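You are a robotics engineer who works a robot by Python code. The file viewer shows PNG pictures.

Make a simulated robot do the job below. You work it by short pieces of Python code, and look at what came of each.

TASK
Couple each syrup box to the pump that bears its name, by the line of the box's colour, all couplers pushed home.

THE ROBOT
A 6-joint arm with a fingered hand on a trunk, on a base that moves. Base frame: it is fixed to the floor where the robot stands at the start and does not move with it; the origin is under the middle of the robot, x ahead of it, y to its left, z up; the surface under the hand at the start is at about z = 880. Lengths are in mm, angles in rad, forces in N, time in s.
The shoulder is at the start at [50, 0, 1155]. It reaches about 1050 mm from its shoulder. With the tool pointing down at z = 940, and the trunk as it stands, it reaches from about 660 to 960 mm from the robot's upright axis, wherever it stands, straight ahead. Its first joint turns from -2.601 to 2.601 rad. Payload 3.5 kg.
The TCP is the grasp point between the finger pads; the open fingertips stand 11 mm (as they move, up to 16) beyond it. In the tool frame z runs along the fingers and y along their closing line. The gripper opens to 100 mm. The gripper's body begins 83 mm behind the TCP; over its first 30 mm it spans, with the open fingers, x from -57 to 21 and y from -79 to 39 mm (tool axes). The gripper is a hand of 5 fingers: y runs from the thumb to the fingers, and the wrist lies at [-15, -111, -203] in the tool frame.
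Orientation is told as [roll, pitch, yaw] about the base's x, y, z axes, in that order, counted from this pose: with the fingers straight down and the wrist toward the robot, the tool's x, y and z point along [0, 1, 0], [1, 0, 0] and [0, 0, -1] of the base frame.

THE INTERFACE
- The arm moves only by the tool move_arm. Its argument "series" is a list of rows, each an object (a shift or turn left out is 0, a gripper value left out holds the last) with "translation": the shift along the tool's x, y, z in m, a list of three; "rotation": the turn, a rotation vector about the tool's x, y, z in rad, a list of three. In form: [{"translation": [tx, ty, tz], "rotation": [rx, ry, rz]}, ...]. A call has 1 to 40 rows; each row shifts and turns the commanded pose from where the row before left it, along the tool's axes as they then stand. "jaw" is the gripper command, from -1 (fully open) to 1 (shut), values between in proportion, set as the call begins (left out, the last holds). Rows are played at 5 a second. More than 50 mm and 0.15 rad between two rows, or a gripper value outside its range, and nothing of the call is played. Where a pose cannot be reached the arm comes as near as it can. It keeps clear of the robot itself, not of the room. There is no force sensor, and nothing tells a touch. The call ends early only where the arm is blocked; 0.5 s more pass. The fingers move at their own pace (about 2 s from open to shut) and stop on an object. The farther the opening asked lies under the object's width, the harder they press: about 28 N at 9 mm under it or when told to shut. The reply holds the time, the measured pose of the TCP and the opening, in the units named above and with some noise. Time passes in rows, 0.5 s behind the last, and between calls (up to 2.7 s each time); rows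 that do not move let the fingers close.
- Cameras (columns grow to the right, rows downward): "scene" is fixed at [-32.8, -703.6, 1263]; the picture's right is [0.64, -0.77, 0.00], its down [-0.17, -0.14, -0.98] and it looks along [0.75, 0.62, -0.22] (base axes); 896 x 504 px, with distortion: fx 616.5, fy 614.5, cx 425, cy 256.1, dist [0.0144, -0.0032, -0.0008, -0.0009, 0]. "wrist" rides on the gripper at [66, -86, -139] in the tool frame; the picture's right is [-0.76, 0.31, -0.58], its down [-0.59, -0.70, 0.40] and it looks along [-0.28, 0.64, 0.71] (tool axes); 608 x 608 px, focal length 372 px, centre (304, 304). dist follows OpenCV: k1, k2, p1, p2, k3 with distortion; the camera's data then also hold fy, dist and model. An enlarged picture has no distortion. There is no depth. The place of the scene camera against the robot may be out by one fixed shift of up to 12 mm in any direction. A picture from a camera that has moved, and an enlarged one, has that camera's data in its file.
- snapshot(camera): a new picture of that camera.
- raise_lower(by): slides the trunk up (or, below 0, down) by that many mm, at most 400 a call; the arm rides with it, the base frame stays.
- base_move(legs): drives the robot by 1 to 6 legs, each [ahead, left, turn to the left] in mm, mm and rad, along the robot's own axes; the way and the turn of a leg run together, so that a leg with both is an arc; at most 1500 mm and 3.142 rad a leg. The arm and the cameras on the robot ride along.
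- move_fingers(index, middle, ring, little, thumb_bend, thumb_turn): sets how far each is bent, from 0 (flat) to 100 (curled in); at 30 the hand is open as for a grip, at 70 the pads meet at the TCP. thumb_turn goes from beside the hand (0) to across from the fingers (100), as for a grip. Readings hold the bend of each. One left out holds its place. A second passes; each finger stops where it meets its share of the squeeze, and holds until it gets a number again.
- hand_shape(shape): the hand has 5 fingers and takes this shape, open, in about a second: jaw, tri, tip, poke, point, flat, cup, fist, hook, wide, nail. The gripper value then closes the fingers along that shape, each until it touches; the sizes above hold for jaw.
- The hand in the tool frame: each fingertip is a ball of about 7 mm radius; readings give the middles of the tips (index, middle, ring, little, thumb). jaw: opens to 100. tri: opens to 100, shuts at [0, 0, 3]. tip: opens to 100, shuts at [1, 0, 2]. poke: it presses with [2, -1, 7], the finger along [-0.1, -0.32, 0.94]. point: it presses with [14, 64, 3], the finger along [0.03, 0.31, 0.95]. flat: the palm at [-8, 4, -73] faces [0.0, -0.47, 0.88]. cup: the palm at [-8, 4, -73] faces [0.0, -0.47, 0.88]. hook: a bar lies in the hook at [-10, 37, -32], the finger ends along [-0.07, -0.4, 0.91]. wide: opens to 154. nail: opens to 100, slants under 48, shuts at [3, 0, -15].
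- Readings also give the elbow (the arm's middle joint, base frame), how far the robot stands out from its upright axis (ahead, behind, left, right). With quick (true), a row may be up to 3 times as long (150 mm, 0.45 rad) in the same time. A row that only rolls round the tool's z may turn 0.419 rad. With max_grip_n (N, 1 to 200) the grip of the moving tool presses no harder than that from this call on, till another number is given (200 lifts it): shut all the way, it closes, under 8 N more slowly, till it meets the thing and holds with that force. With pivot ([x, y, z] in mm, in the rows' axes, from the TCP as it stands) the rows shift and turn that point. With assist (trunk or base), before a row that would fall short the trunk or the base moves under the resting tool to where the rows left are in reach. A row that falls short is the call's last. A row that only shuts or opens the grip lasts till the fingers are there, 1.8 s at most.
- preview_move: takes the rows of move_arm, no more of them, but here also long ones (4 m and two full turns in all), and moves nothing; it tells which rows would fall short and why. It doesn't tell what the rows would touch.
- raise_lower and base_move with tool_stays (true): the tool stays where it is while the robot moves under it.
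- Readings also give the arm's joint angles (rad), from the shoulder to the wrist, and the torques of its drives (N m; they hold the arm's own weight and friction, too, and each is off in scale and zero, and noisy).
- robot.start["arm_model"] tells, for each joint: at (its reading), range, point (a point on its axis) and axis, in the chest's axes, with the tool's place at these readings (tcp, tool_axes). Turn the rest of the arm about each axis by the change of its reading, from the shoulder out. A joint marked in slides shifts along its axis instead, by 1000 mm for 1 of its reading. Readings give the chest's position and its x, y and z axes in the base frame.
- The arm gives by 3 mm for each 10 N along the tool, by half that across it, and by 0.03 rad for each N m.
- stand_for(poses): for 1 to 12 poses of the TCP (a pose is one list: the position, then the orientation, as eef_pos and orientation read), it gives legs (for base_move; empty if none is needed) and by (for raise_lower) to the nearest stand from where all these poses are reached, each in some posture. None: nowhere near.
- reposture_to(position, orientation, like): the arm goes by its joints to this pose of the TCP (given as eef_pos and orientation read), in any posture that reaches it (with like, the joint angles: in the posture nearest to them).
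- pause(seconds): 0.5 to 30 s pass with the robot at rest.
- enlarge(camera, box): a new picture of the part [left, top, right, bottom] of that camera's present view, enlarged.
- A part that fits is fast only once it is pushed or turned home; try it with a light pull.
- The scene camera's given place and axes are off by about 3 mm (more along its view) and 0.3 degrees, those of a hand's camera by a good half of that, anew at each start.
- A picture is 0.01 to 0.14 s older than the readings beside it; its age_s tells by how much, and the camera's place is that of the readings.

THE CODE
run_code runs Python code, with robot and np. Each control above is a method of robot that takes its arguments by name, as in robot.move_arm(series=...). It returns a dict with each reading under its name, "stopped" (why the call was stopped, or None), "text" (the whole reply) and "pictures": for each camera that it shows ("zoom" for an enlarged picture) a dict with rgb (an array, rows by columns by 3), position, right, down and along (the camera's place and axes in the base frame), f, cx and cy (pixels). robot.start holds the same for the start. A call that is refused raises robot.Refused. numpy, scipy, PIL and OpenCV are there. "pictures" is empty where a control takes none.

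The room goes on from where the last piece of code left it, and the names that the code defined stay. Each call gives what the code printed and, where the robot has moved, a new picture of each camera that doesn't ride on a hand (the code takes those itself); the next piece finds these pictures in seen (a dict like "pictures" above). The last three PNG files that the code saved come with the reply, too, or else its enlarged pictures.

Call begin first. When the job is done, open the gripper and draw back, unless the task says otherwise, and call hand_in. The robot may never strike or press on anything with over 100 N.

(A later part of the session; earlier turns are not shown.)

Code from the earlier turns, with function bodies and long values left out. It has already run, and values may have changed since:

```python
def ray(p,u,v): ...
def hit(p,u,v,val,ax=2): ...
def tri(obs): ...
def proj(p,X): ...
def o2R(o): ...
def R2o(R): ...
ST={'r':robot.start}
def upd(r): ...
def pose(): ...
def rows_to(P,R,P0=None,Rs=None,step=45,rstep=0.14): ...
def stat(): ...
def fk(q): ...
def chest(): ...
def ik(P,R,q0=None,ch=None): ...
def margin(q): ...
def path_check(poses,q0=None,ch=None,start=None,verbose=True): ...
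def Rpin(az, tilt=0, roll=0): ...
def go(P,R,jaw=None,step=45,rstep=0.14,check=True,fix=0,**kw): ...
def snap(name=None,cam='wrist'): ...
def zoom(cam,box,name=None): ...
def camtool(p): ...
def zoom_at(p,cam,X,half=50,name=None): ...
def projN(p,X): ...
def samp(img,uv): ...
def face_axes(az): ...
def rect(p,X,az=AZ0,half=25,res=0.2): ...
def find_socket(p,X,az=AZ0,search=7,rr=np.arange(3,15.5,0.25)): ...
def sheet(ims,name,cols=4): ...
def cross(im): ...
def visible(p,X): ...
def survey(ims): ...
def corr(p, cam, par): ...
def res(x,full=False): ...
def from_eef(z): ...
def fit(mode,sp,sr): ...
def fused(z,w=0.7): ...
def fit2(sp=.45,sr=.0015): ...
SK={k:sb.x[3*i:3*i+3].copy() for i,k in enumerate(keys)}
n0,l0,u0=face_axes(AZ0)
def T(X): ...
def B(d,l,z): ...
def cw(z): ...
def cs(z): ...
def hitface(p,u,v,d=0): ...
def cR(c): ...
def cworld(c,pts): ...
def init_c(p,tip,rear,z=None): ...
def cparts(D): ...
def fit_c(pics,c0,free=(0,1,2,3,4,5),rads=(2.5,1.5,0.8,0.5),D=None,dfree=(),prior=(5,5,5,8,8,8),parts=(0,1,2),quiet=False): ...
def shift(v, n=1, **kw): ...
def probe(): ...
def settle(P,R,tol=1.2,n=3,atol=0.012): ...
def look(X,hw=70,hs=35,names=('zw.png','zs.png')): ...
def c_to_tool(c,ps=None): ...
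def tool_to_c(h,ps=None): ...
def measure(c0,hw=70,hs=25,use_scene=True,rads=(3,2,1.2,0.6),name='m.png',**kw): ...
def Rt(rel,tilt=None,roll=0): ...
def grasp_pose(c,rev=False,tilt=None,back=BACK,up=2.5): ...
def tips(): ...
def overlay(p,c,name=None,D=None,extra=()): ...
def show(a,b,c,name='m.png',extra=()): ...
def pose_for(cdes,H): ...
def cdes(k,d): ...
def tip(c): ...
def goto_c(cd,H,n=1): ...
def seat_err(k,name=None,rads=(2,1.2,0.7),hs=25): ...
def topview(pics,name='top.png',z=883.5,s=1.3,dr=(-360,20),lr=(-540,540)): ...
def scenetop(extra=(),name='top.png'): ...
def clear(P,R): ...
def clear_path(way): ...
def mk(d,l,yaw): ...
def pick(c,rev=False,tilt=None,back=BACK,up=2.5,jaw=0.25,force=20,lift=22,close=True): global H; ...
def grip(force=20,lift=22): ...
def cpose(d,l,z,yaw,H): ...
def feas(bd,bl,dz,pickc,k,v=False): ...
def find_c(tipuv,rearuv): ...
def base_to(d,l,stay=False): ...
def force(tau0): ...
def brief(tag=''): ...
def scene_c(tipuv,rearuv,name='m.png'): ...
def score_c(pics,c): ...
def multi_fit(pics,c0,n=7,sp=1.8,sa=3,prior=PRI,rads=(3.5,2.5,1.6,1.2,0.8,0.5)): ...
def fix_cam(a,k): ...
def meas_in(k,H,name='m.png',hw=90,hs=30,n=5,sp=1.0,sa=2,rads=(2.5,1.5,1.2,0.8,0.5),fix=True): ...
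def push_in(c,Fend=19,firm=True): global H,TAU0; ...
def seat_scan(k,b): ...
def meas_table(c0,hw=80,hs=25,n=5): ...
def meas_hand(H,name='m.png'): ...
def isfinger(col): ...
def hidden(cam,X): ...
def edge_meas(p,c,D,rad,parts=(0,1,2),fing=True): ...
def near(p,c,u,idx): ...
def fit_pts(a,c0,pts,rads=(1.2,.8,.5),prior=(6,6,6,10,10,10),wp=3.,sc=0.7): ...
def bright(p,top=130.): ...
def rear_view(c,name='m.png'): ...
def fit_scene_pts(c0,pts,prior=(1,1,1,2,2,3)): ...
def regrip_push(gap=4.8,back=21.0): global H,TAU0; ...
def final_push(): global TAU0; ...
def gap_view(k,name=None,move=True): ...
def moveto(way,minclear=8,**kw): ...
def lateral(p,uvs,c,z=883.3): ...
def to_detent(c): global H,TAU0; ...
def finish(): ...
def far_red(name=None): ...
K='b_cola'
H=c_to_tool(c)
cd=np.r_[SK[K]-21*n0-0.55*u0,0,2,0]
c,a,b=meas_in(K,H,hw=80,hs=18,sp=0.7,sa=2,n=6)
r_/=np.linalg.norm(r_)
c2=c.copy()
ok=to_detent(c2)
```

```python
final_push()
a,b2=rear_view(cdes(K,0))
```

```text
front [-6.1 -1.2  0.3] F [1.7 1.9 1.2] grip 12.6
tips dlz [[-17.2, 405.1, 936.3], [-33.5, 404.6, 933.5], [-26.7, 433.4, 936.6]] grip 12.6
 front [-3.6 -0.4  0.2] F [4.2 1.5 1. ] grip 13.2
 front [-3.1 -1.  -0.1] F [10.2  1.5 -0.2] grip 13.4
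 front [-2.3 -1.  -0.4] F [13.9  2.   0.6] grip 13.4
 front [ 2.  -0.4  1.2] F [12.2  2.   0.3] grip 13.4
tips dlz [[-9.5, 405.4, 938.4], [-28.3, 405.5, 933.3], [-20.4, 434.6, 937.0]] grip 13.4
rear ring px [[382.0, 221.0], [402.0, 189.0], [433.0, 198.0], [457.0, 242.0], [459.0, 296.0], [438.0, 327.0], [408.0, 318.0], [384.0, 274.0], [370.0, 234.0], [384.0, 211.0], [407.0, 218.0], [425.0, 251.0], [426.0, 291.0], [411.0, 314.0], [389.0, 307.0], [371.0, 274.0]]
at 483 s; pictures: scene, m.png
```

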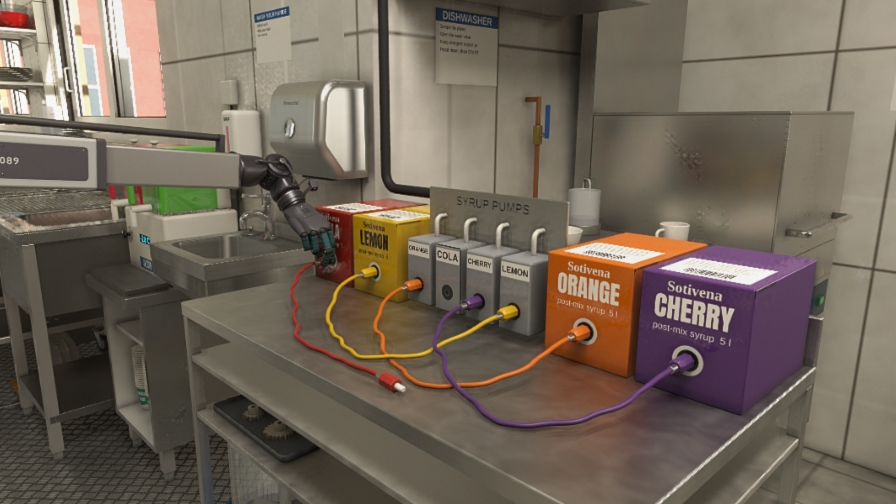

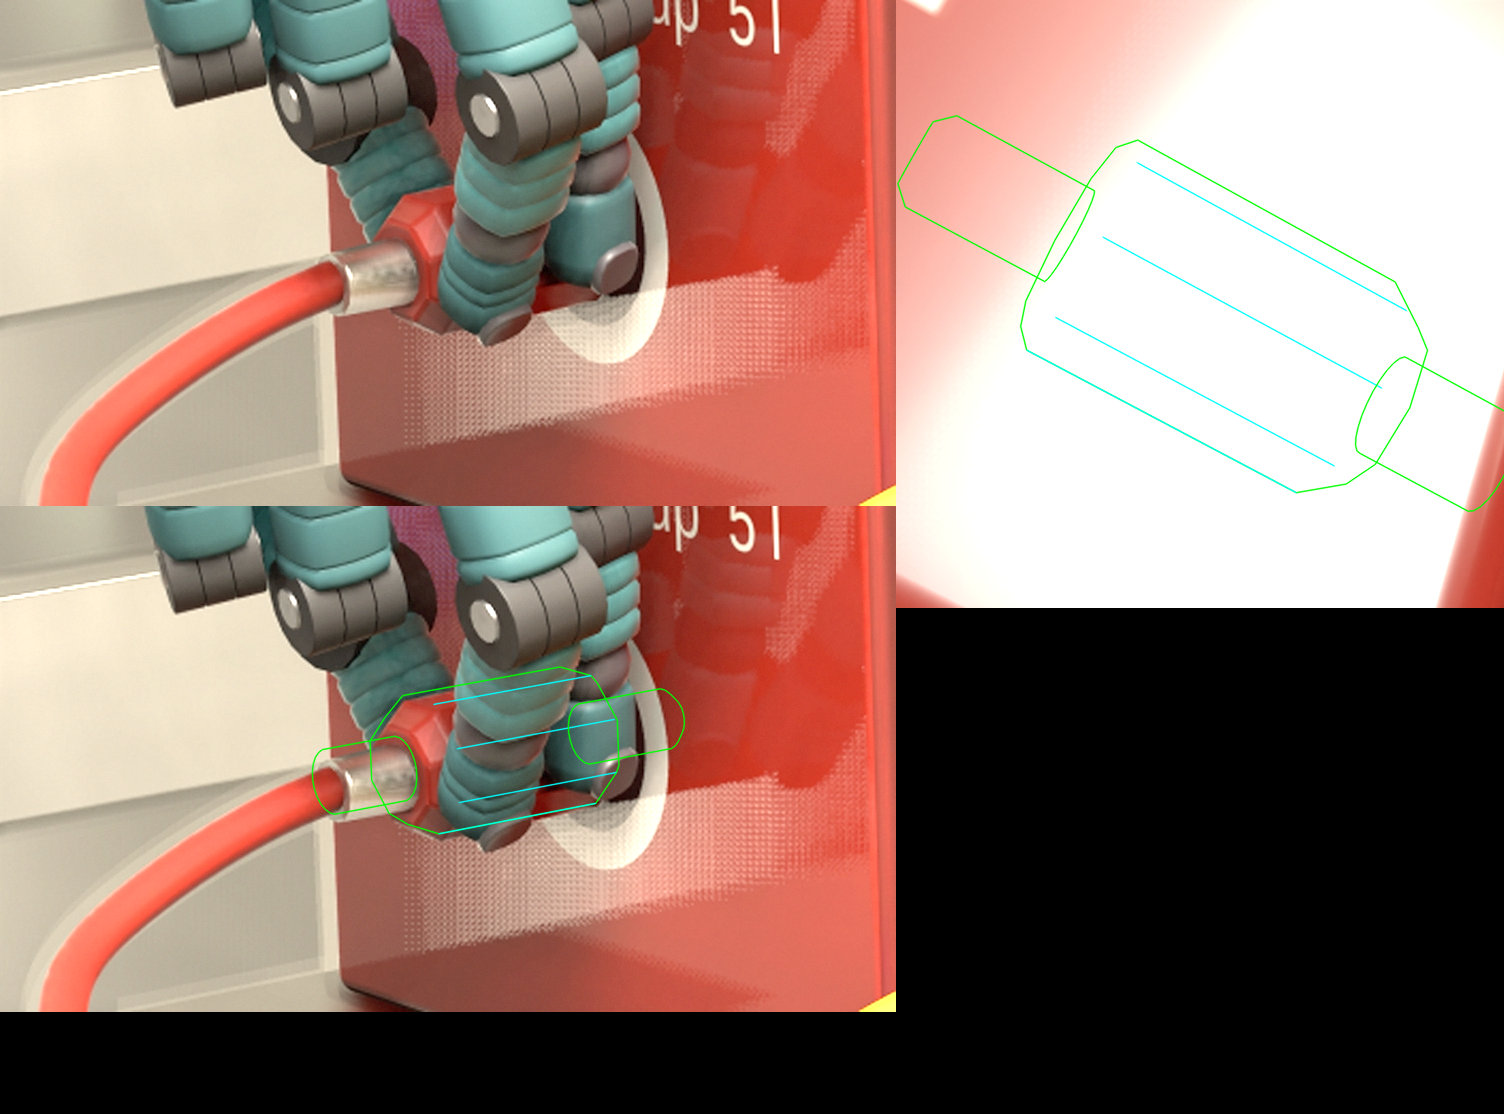

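```python
finish()
moveto([(B(-150,380,1060),Rt(0))]);scenetop()
c0=scene_c((403,390),(377,374))
for bd in (-845,-790,-745): print(bd,[(bl,feas(bd,bl,55,c0,'p_cola')) for bl in (200,280,360,440,520)])
```

```text
pull front [ 2.7 -1.7  0.2] F [ 6.5  2.3 -1.1] grip 13.4
pull front [ 1.7 -0.5  0.1] F [ 0.4  1.  -2.2] grip 13.4
pull front [-0.8  0.   0.3] F [-6.9 -0.6 -1.4] grip 13.4
press front [0.4 0.3 0.9] F [-2.4 -0.3 -0.3] grip 13.3
press front [ 1.1 -0.4 -0.2] F [ 3.8 -0.4  0.4] grip 13.3
press front [ 3.2 -1.8 -0.1] F [11.1  1.5  0. ] grip 14.0
ease front [ 1.9 -1.   0.1] F [ 3.7  0.2 -1.8] grip 13.9
off [ 2.045 -0.582  2.9  ] 0.01009724312136899
init [-276.338 -137.244  889.7  ] -96.67217019995587
fit n [149] med res 0.07 dlz [-276.493 -135.225  889.7  ] ypr [-95.015   0.      0.   ]
-845 [(200, 0.04), (280, 0.07), (360, 0.1), (440, -0.1), (520, -0.36)]
-790 [(200, 0.07), (280, 0.1), (360, 0.13), (440, 0.11), (520, -0.16)]
-745 [(200, 0.09), (280, 0.12), (360, 0.16), (440, 0.19), (520, -0.01)]
at 493 s; pictures: scene, g.png, top.png, m.png
```

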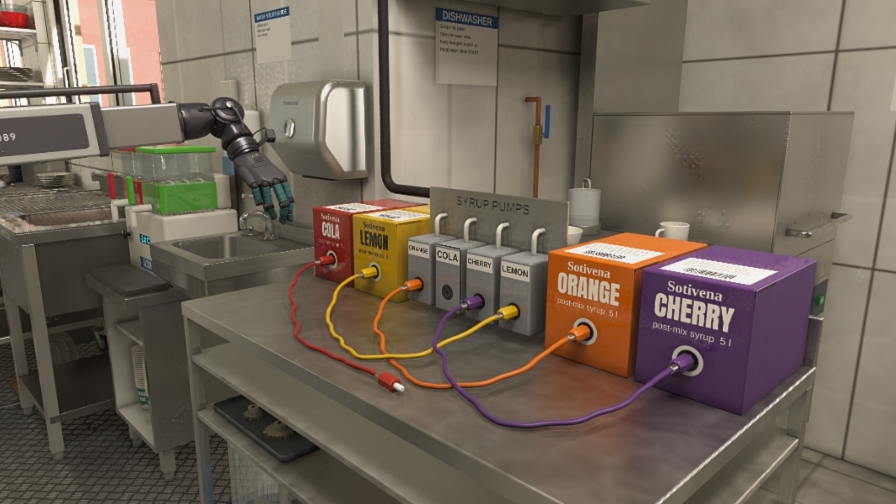

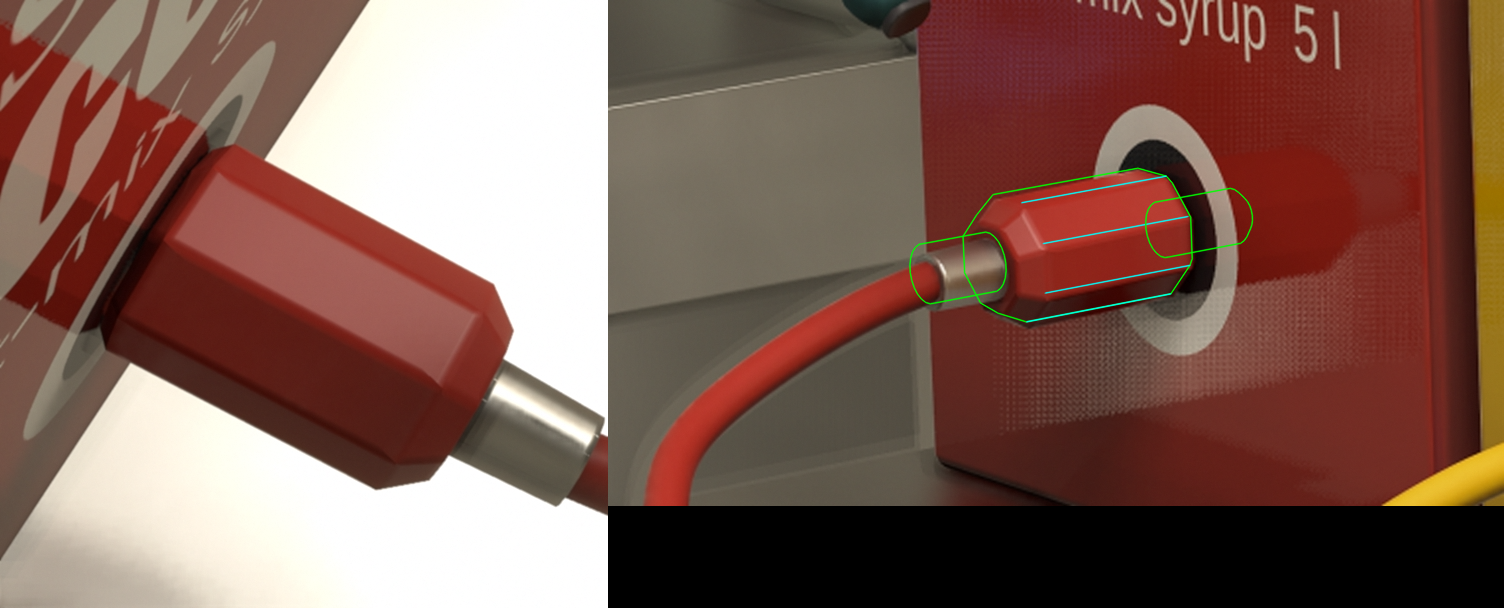

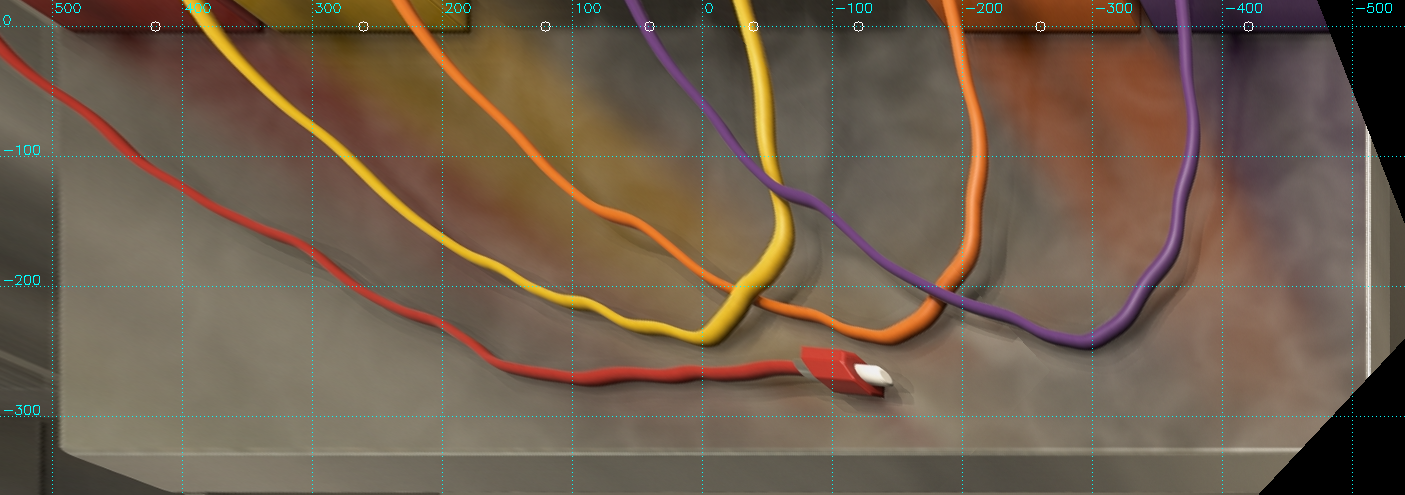

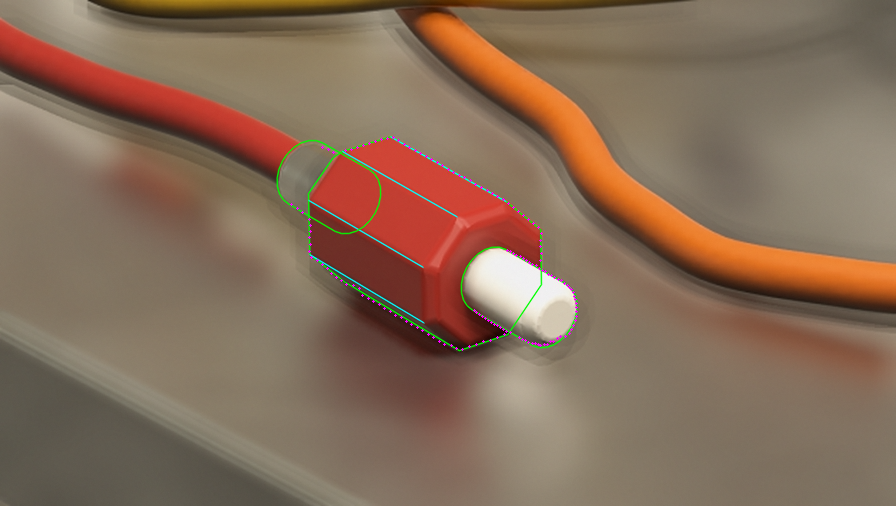

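```python
moveto([(B(-200,300,1080),Rt(-10))])
base_to(-770,380)
P,R=grasp_pose(c0,back=19.5,tilt=12)
way=[(B(-220,0,1030),Rt(-50,12)),(P+[0,0,45]-8*n0,R)]
path_check(way+[(P,R)]);moveto(way);upd(robot.pause(seconds=0.5))
cRR,a,b=meas_table(c0,n=5,hw=95)
```

```text
off [ 0.477  0.982 -4.3  ] 0.0074821202061101395
base [-769.662  376.773    0.   ] -0.001 tcp [-124.171  152.733 1084.   ]
[ 625.897  -29.774 1030.   ] q [ 0.576  1.595  0.     0.132 -0.67  -1.682  2.011] margin 0.33 minq5 1.56
[ 549.331 -136.963  937.2  ] q [ 0.806  1.462  0.     0.24  -0.525 -1.893  2.555] margin 0.11 minq5 1.74
[ 557.27  -137.948  892.2  ] q [ 0.799  1.402  0.     0.252 -0.513 -1.845  2.593] margin 0.16 minq5 1.84
off [-2.269 -2.463  2.   ] 0.006696477151037938
scores [185, 183, 182, 182, 182]
fit n [118, 113] med res 0.05 dlz [-275.914 -133.512  889.386] ypr [-94.748  -0.136  -0.889]
at 501 s; pictures: scene, m.png
```

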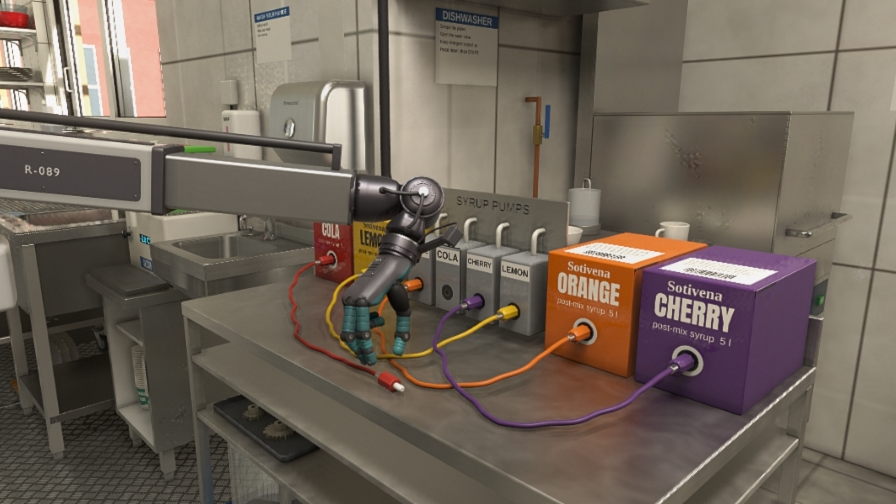

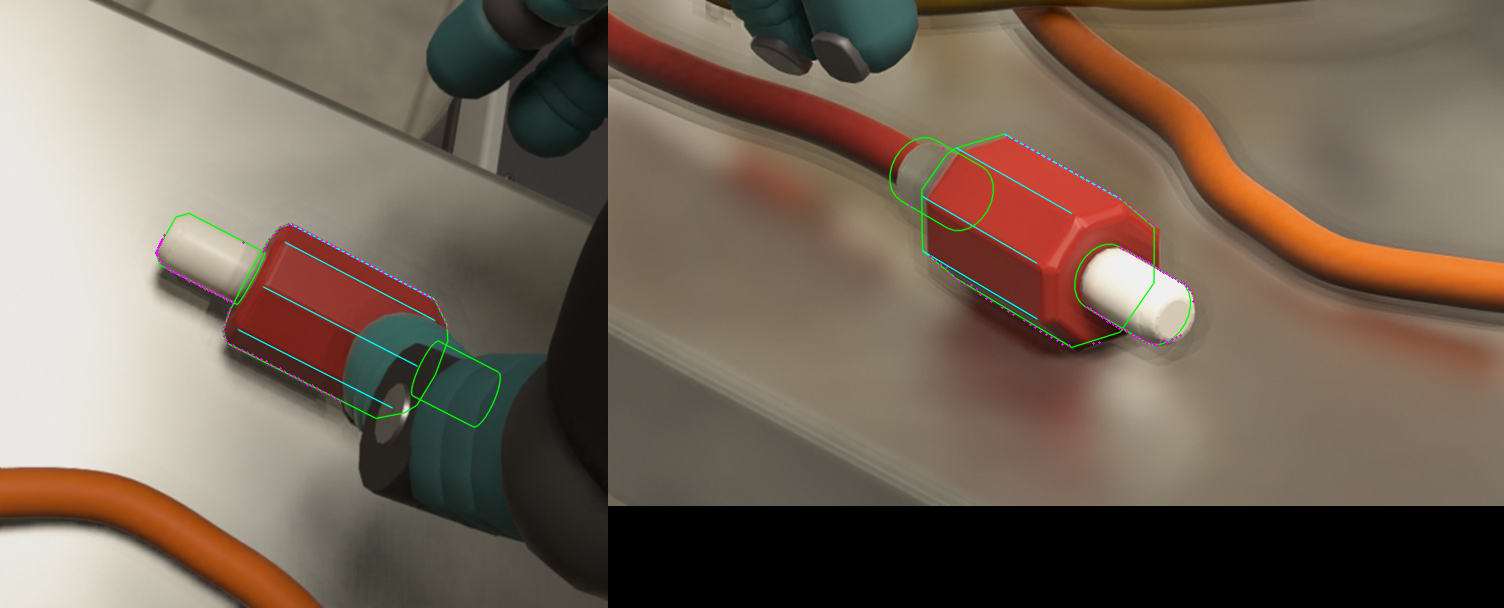

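```python
cRR[4:]=0
pick(cRR,back=19.5,tilt=12,up=2.5,jaw=0.34,force=20,lift=25);H[0][1]-=1.5
H=meas_hand(H);print(H[1])
K='p_cola'
way=[cpose(-250,-125,955,-80,H),cpose(-170,-80,980,-45,H),cpose(-90,-5,972,-15,H),cpose(-55,35,950,0,H),pose_for(cdes(K,-46),H)]
print(clear_path(way));path_check(way+[pose_for(cdes(K,3),H)])
```

```text
clear at grasp (113.6, 2)
at [-274.689 -114.732  918.3  ] err [-0.389 -0.653  0.1  ] ang 0.005
tips dlz [[-298.6, -123.4, 890.8], [-298.2, -107.2, 888.6], [-252.0, -118.4, 890.0]] grip 32.1
dtau -2.9 err [-1.382 -1.582  0.8  ]
tips dlz [[-288.1, -121.4, 892.9], [-287.5, -106.8, 890.0], [-258.7, -115.8, 891.0]] grip 12.4
tips dlz [[-286.8, -122.9, 913.6], [-285.6, -105.8, 908.9], [-255.8, -117.6, 911.6]] grip 14.1
scores [215, 215, 213, 211, 211, 123]
fit n [150, 118] med res 0.06 dlz [-272.688 -134.595  911.084] ypr [-94.979   0.794   0.064]
inhand [18.58  -3.026  7.626] ypr [-0.271  0.876 -0.108] grip 14.1
[[ 0.981  0.004  0.193]
 [ 0.005 -1.    -0.002]
 [ 0.193  0.003 -0.981]]
(50.5, 7)
[ 576.61  -130.627  958.892] q [ 0.759  1.492  0.     0.225 -0.593 -1.809  2.34 ] margin 0.17 minq5 1.81
[ 651.101 -101.713  983.892] q [ 0.651  1.525  0.     0.187 -0.669 -1.535  1.915] margin 0.26 minq5 1.53
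[734.873 -46.238 975.892] q [ 0.547  1.511  0.     0.166 -0.635 -1.267  1.586] margin 0.56 minq5 1.27
[774.028 -16.031 953.892] q [ 0.51   1.477  0.     0.163 -0.586 -1.11   1.41 ] margin 0.81 minq5 1.11
[783.582 -12.086 938.377] q [ 0.497  1.454  0.     0.171 -0.596 -1.098  1.436] margin 0.79 minq5 1.10
[832.209 -18.118 938.377] q [ 0.471  1.462  0.     0.216 -0.602 -1.119  1.455] margin 0.58 minq5 1.12
at 506 s; pictures: scene, m.png
```

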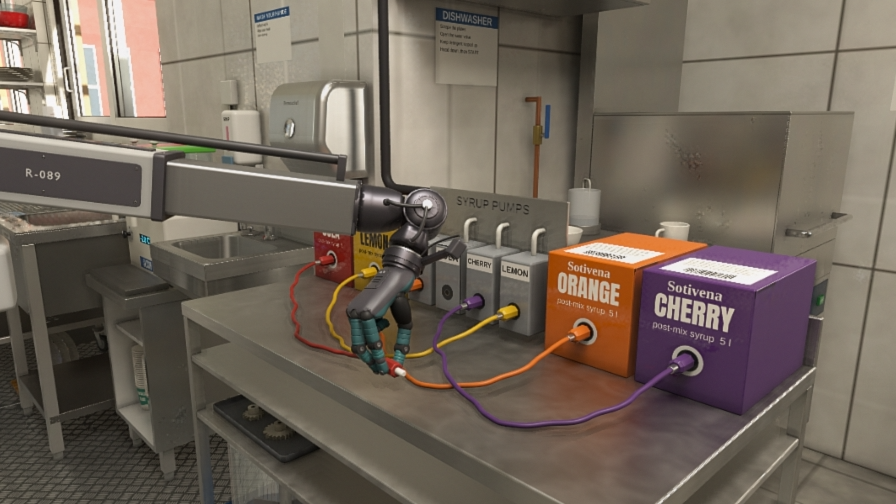

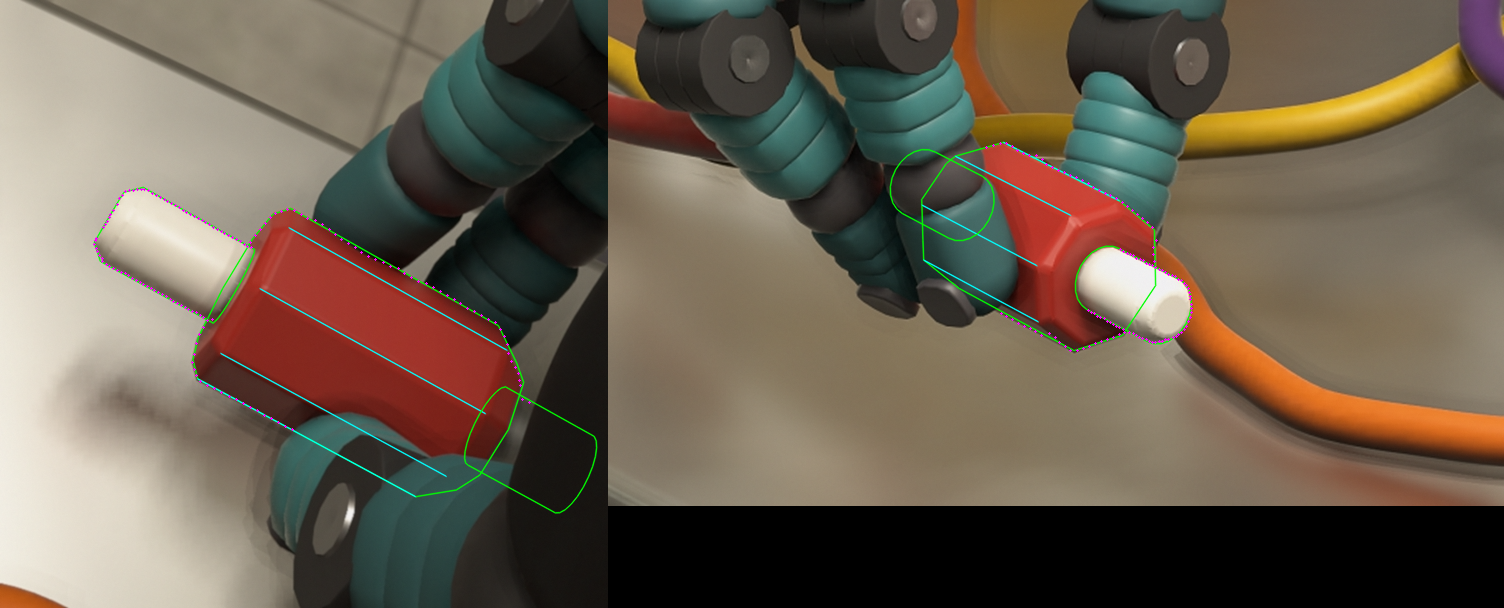

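```python
moveto(way,step=20,rstep=0.1);tips()
c,a,b=meas_in(K,H,hw=100,hs=26,sp=1.0,sa=3.5,n=8);print(c_to_tool(c)[1])
```

```text
tips dlz [[-58.2, 25.9, 936.9], [-74.1, 26.0, 932.2], [-65.1, 56.8, 934.8]] grip 13.8
cam fix [ 0.05  0.11 -0.05] score -0.016
scores [150, 148, 147, 145, 144, 141, 141, 111]
fit n [148, 64] med res 0.08 dlz [-45.719  40.387 933.715] ypr [-2.419  0.238  0.036]
tip rel socket dlz [-29.729  -0.38   -0.703] pred [-30.579   1.569  -0.547] grip 13.8 inhand [19.367 -1.846  8.036]
[[ 0.981  0.052  0.187]
 [ 0.053 -0.999 -0.004]
 [ 0.186  0.013 -0.982]]
at 513 s; pictures: scene, m.png
```

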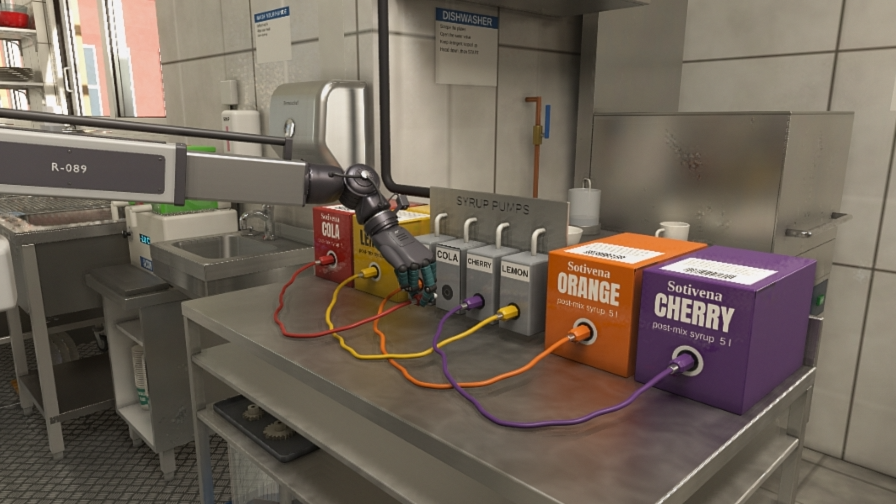

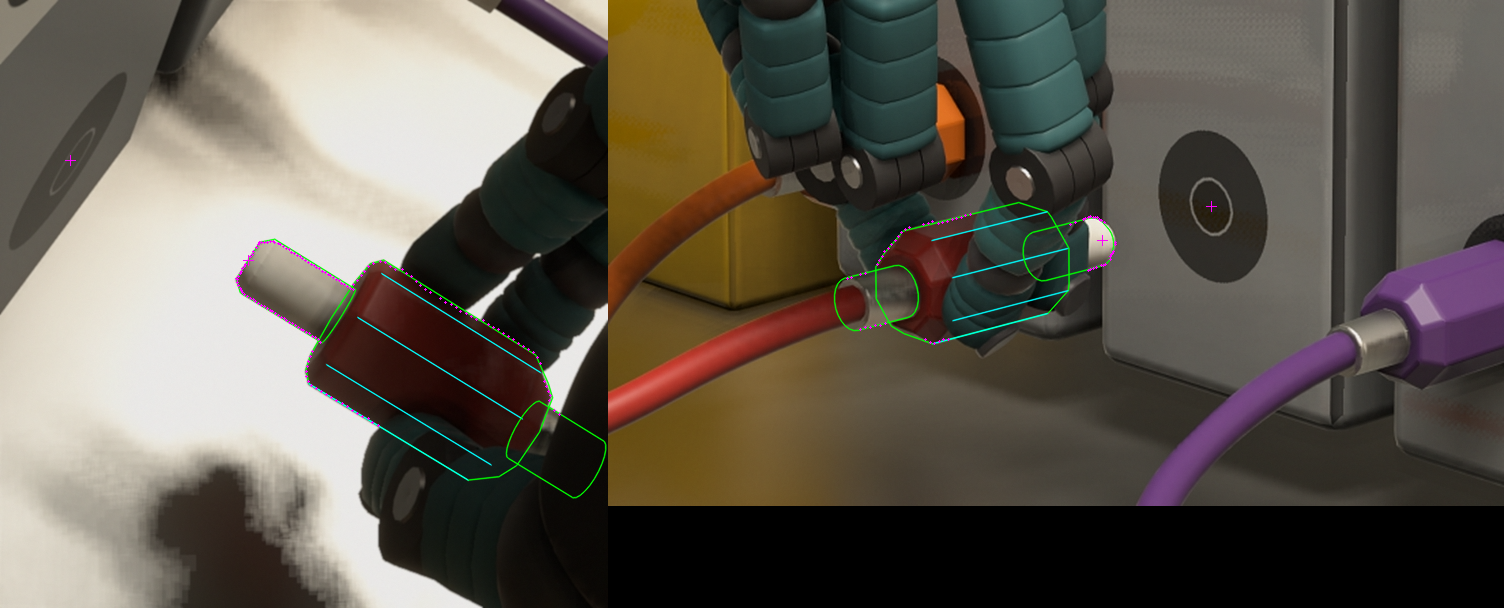

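```python
H=c_to_tool(c);goto_c(cdes(K,-21.5),H)
c,a,b=meas_in(K,H,hw=80,hs=20,sp=0.9,sa=2.5,n=7)
```

```text
scores [149, 146, 145, 145, 145, 143, 138]
fit n [140, 53] med res 0.09 dlz [-20.864  40.921 935.169] ypr [ 0.392  0.112 -0.042]
tip rel socket dlz [-4.86   0.939  0.716] pred [-4.915  0.957  1.333] grip 13.8 inhand [19.303 -1.6    8.598]
at 514 s; pictures: scene, m.png
```

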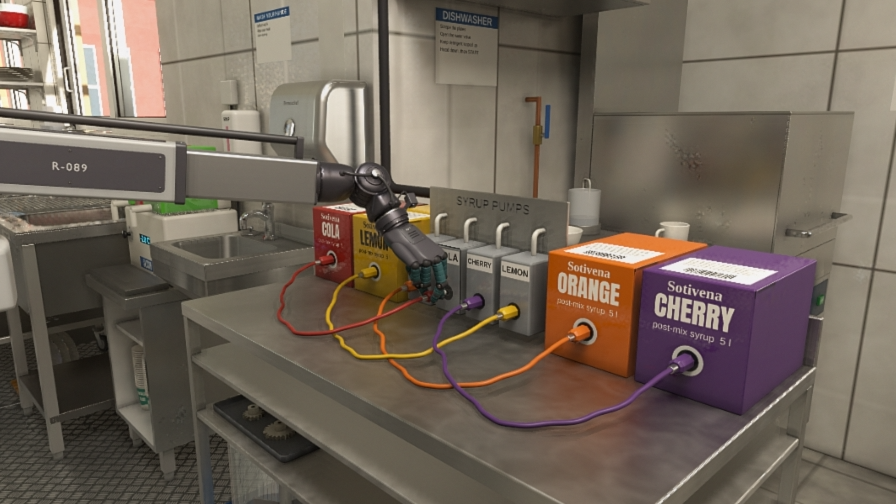

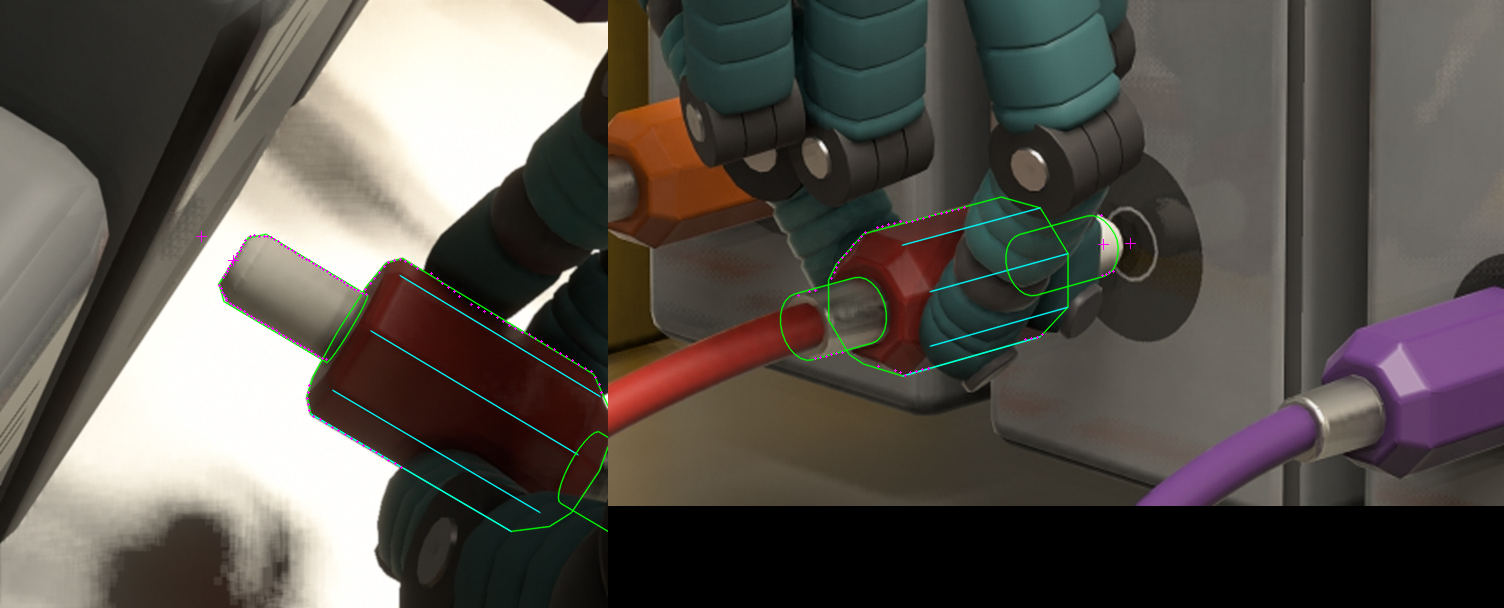

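```python
ok=to_detent(c);print(ok)
if ok: regrip_push()
a,b2=rear_view(cdes(K,-4.8))
```

```text
front [-14.9  -0.9  -0.7] F [-0.8  0.9  1.1] grip 13.7
 front [-11.4  -1.6  -0.8] F [1.2 1.  0.1] grip 13.7
 front [-9.6 -1.7 -0.3] F [3.1 1.3 0.7] grip 14.0
 front [-6.9 -2.1 -1.1] F [ 4.4  1.7 -0. ] grip 13.2
 front [-4.6 -2.1 -1.8] F [ 7.9  1.2 -0.3] grip 13.2
True
 front [-4.6 -2.1 -1.8] F [ 7.9  1.2 -0.3] grip 13.2
ease front [-5.5 -1.5 -1.7] F [ 2.1  0.6 -1.1] grip 13.2
at [-25.47   40.228 937.7  ] err [ 0.335 -0.364 -0.384] ang 0.005
tips dlz [[-15.2, 16.3, 936.0], [-34.2, 16.3, 932.1], [-25.1, 65.4, 934.0]] grip 35.0
rear ring px [[363.0, 216.0], [396.0, 179.0], [443.0, 193.0], [477.0, 249.0], [477.0, 315.0], [443.0, 351.0], [396.0, 337.0], [363.0, 281.0], [354.0, 235.0], [378.0, 208.0], [413.0, 218.0], [438.0, 260.0], [438.0, 309.0], [413.0, 336.0], [378.0, 325.0], [354.0, 283.0]]
at 521 s; pictures: scene, m.png
```

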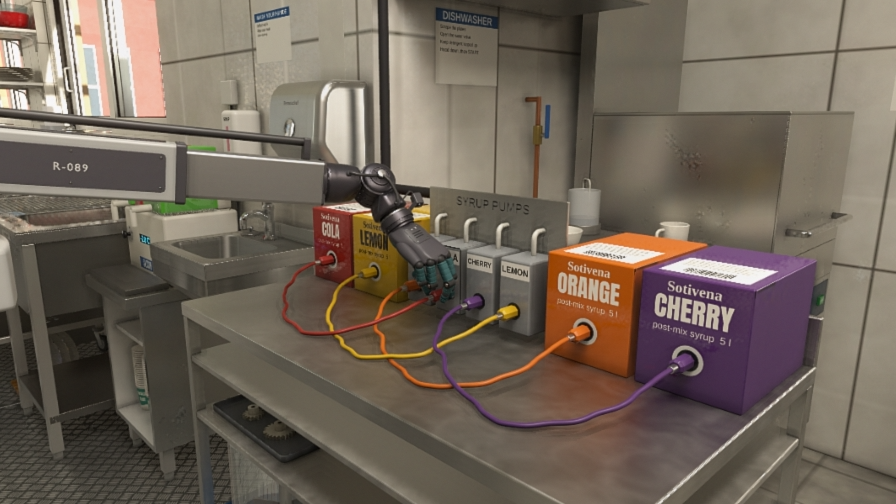

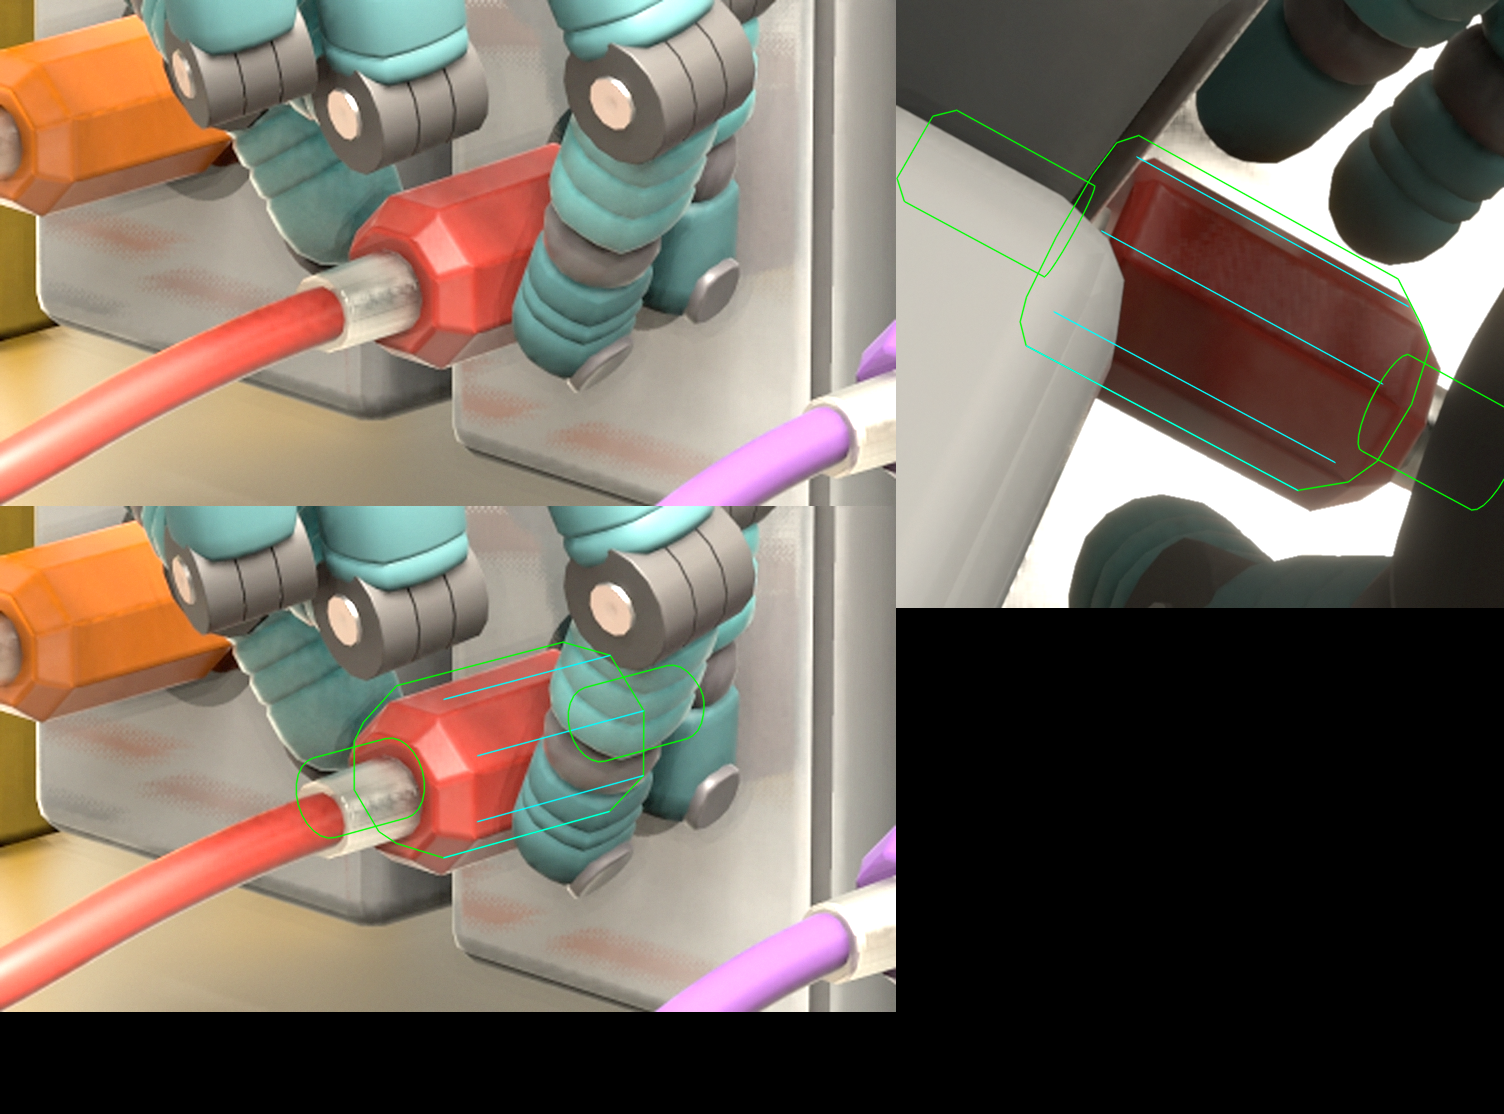

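```python
shift((-2,0,-0.7));H=c_to_tool(np.r_[SK[K]-6.5*n0-0.7*u0,0,1.5,0])
TAU0=np.array(ST['r']['joint torques'])
upd(robot.move_arm(series=[{}],jaw=1,max_grip_n=200));upd(robot.pause(seconds=1));brief();tips()
shift((2,0,1.0),2);brief()
for i in range(8):
    shift((2.8,0,0),2);fr,F=brief()
    if F[0]>21 or (fr[0]>0.8 and F[0]>11): break
tips()
a,b2=rear_view(cdes(K,0))
```

```text
front [-6.5  0.1 -0.8] F [ 0.6 -0.5 -0. ] grip 14.2
tips dlz [[-18.1, 28.1, 936.8], [-37.3, 27.9, 932.5], [-27.8, 56.1, 935.6]] grip 14.2
 front [-5.8 -1.1  0. ] F [3.6 0.6 1.4] grip 14.3
 front [-4.8 -1.5  0.6] F [8.1 1.5 1.1] grip 14.2
 front [-2.5 -2.5 -0.9] F [10.5  1.4  1.4] grip 14.2
 front [ 0.8 -1.8  0.1] F [12.6  1.4 -0.2] grip 14.3
tips dlz [[-11.6, 25.2, 937.0], [-30.0, 26.1, 933.7], [-22.4, 54.6, 936.3]] grip 14.3
rear ring px [[361.0, 208.0], [394.0, 172.0], [442.0, 185.0], [475.0, 242.0], [475.0, 307.0], [441.0, 343.0], [394.0, 329.0], [361.0, 273.0], [352.0, 227.0], [377.0, 200.0], [412.0, 210.0], [437.0, 252.0], [437.0, 301.0], [412.0, 328.0], [377.0, 317.0], [352.0, 276.0]]
at 527 s; pictures: scene, m.png
```

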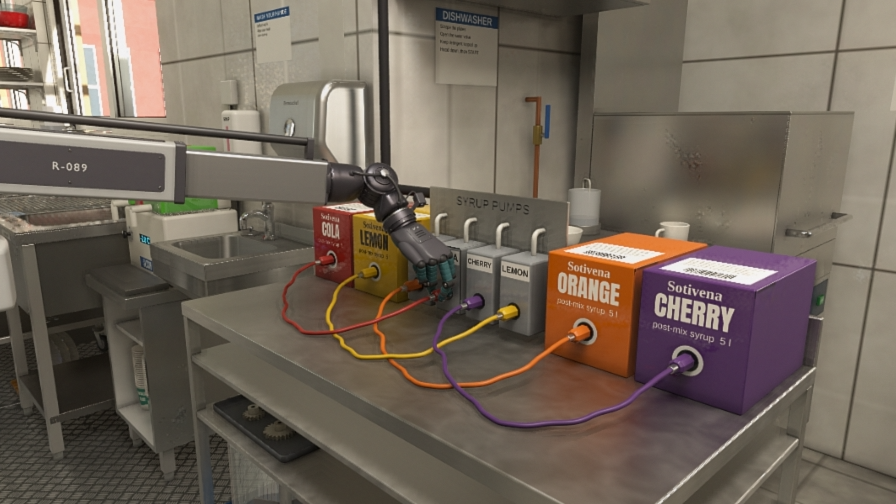

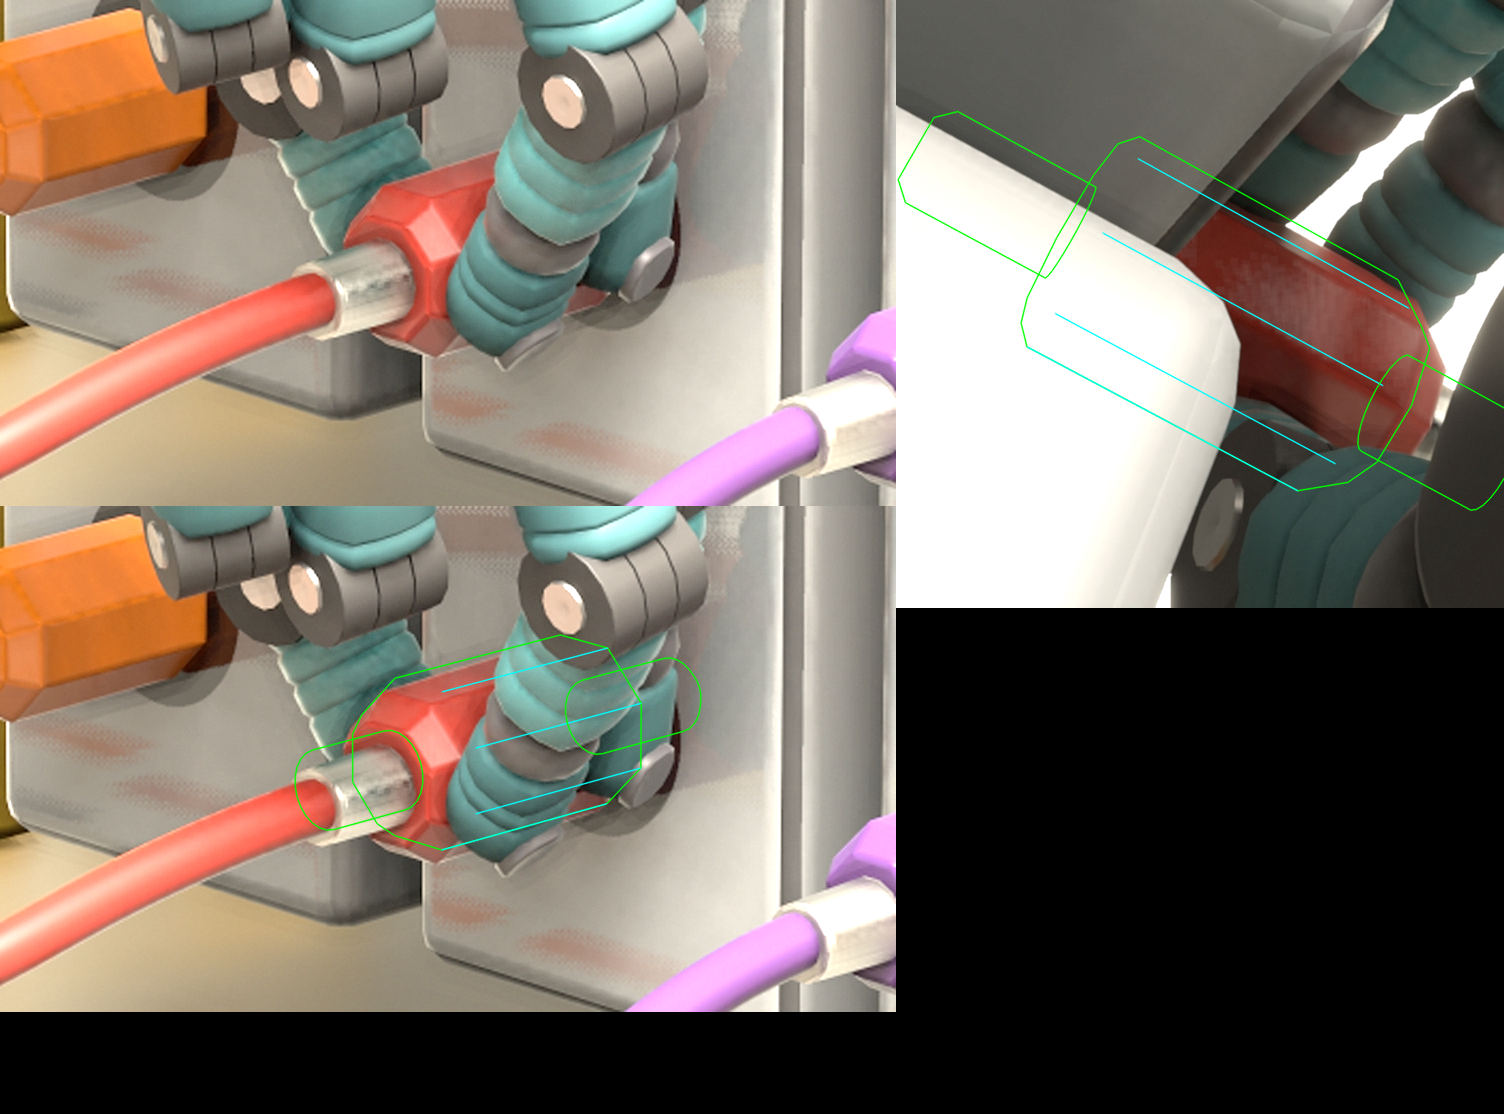

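```python
for i in range(3):
    shift((2.5,0,0.3),2);fr,F=brief();tips()
    if F[0]>20 or fr[0]>3.5: break
a,b2=rear_view(cdes(K,0))
```

```text
front [ 2.3 -1.9  0.6] F [13.4  1.9  1.3] grip 14.3
tips dlz [[-10.2, 25.1, 937.5], [-28.6, 26.0, 934.2], [-21.0, 54.5, 936.8]] grip 14.3
 front [ 3.6 -2.   1.2] F [19.3  0.8  1.6] grip 14.3
tips dlz [[-8.9, 25.0, 938.1], [-27.3, 25.8, 934.8], [-19.7, 54.3, 937.4]] grip 14.3
rear ring px [[361.0, 208.0], [394.0, 172.0], [442.0, 185.0], [475.0, 242.0], [475.0, 307.0], [441.0, 343.0], [394.0, 329.0], [361.0, 273.0], [352.0, 227.0], [377.0, 200.0], [412.0, 210.0], [437.0, 252.0], [437.0, 301.0], [412.0, 328.0], [377.0, 317.0], [352.0, 276.0]]
at 529 s; pictures: scene, m.png
```

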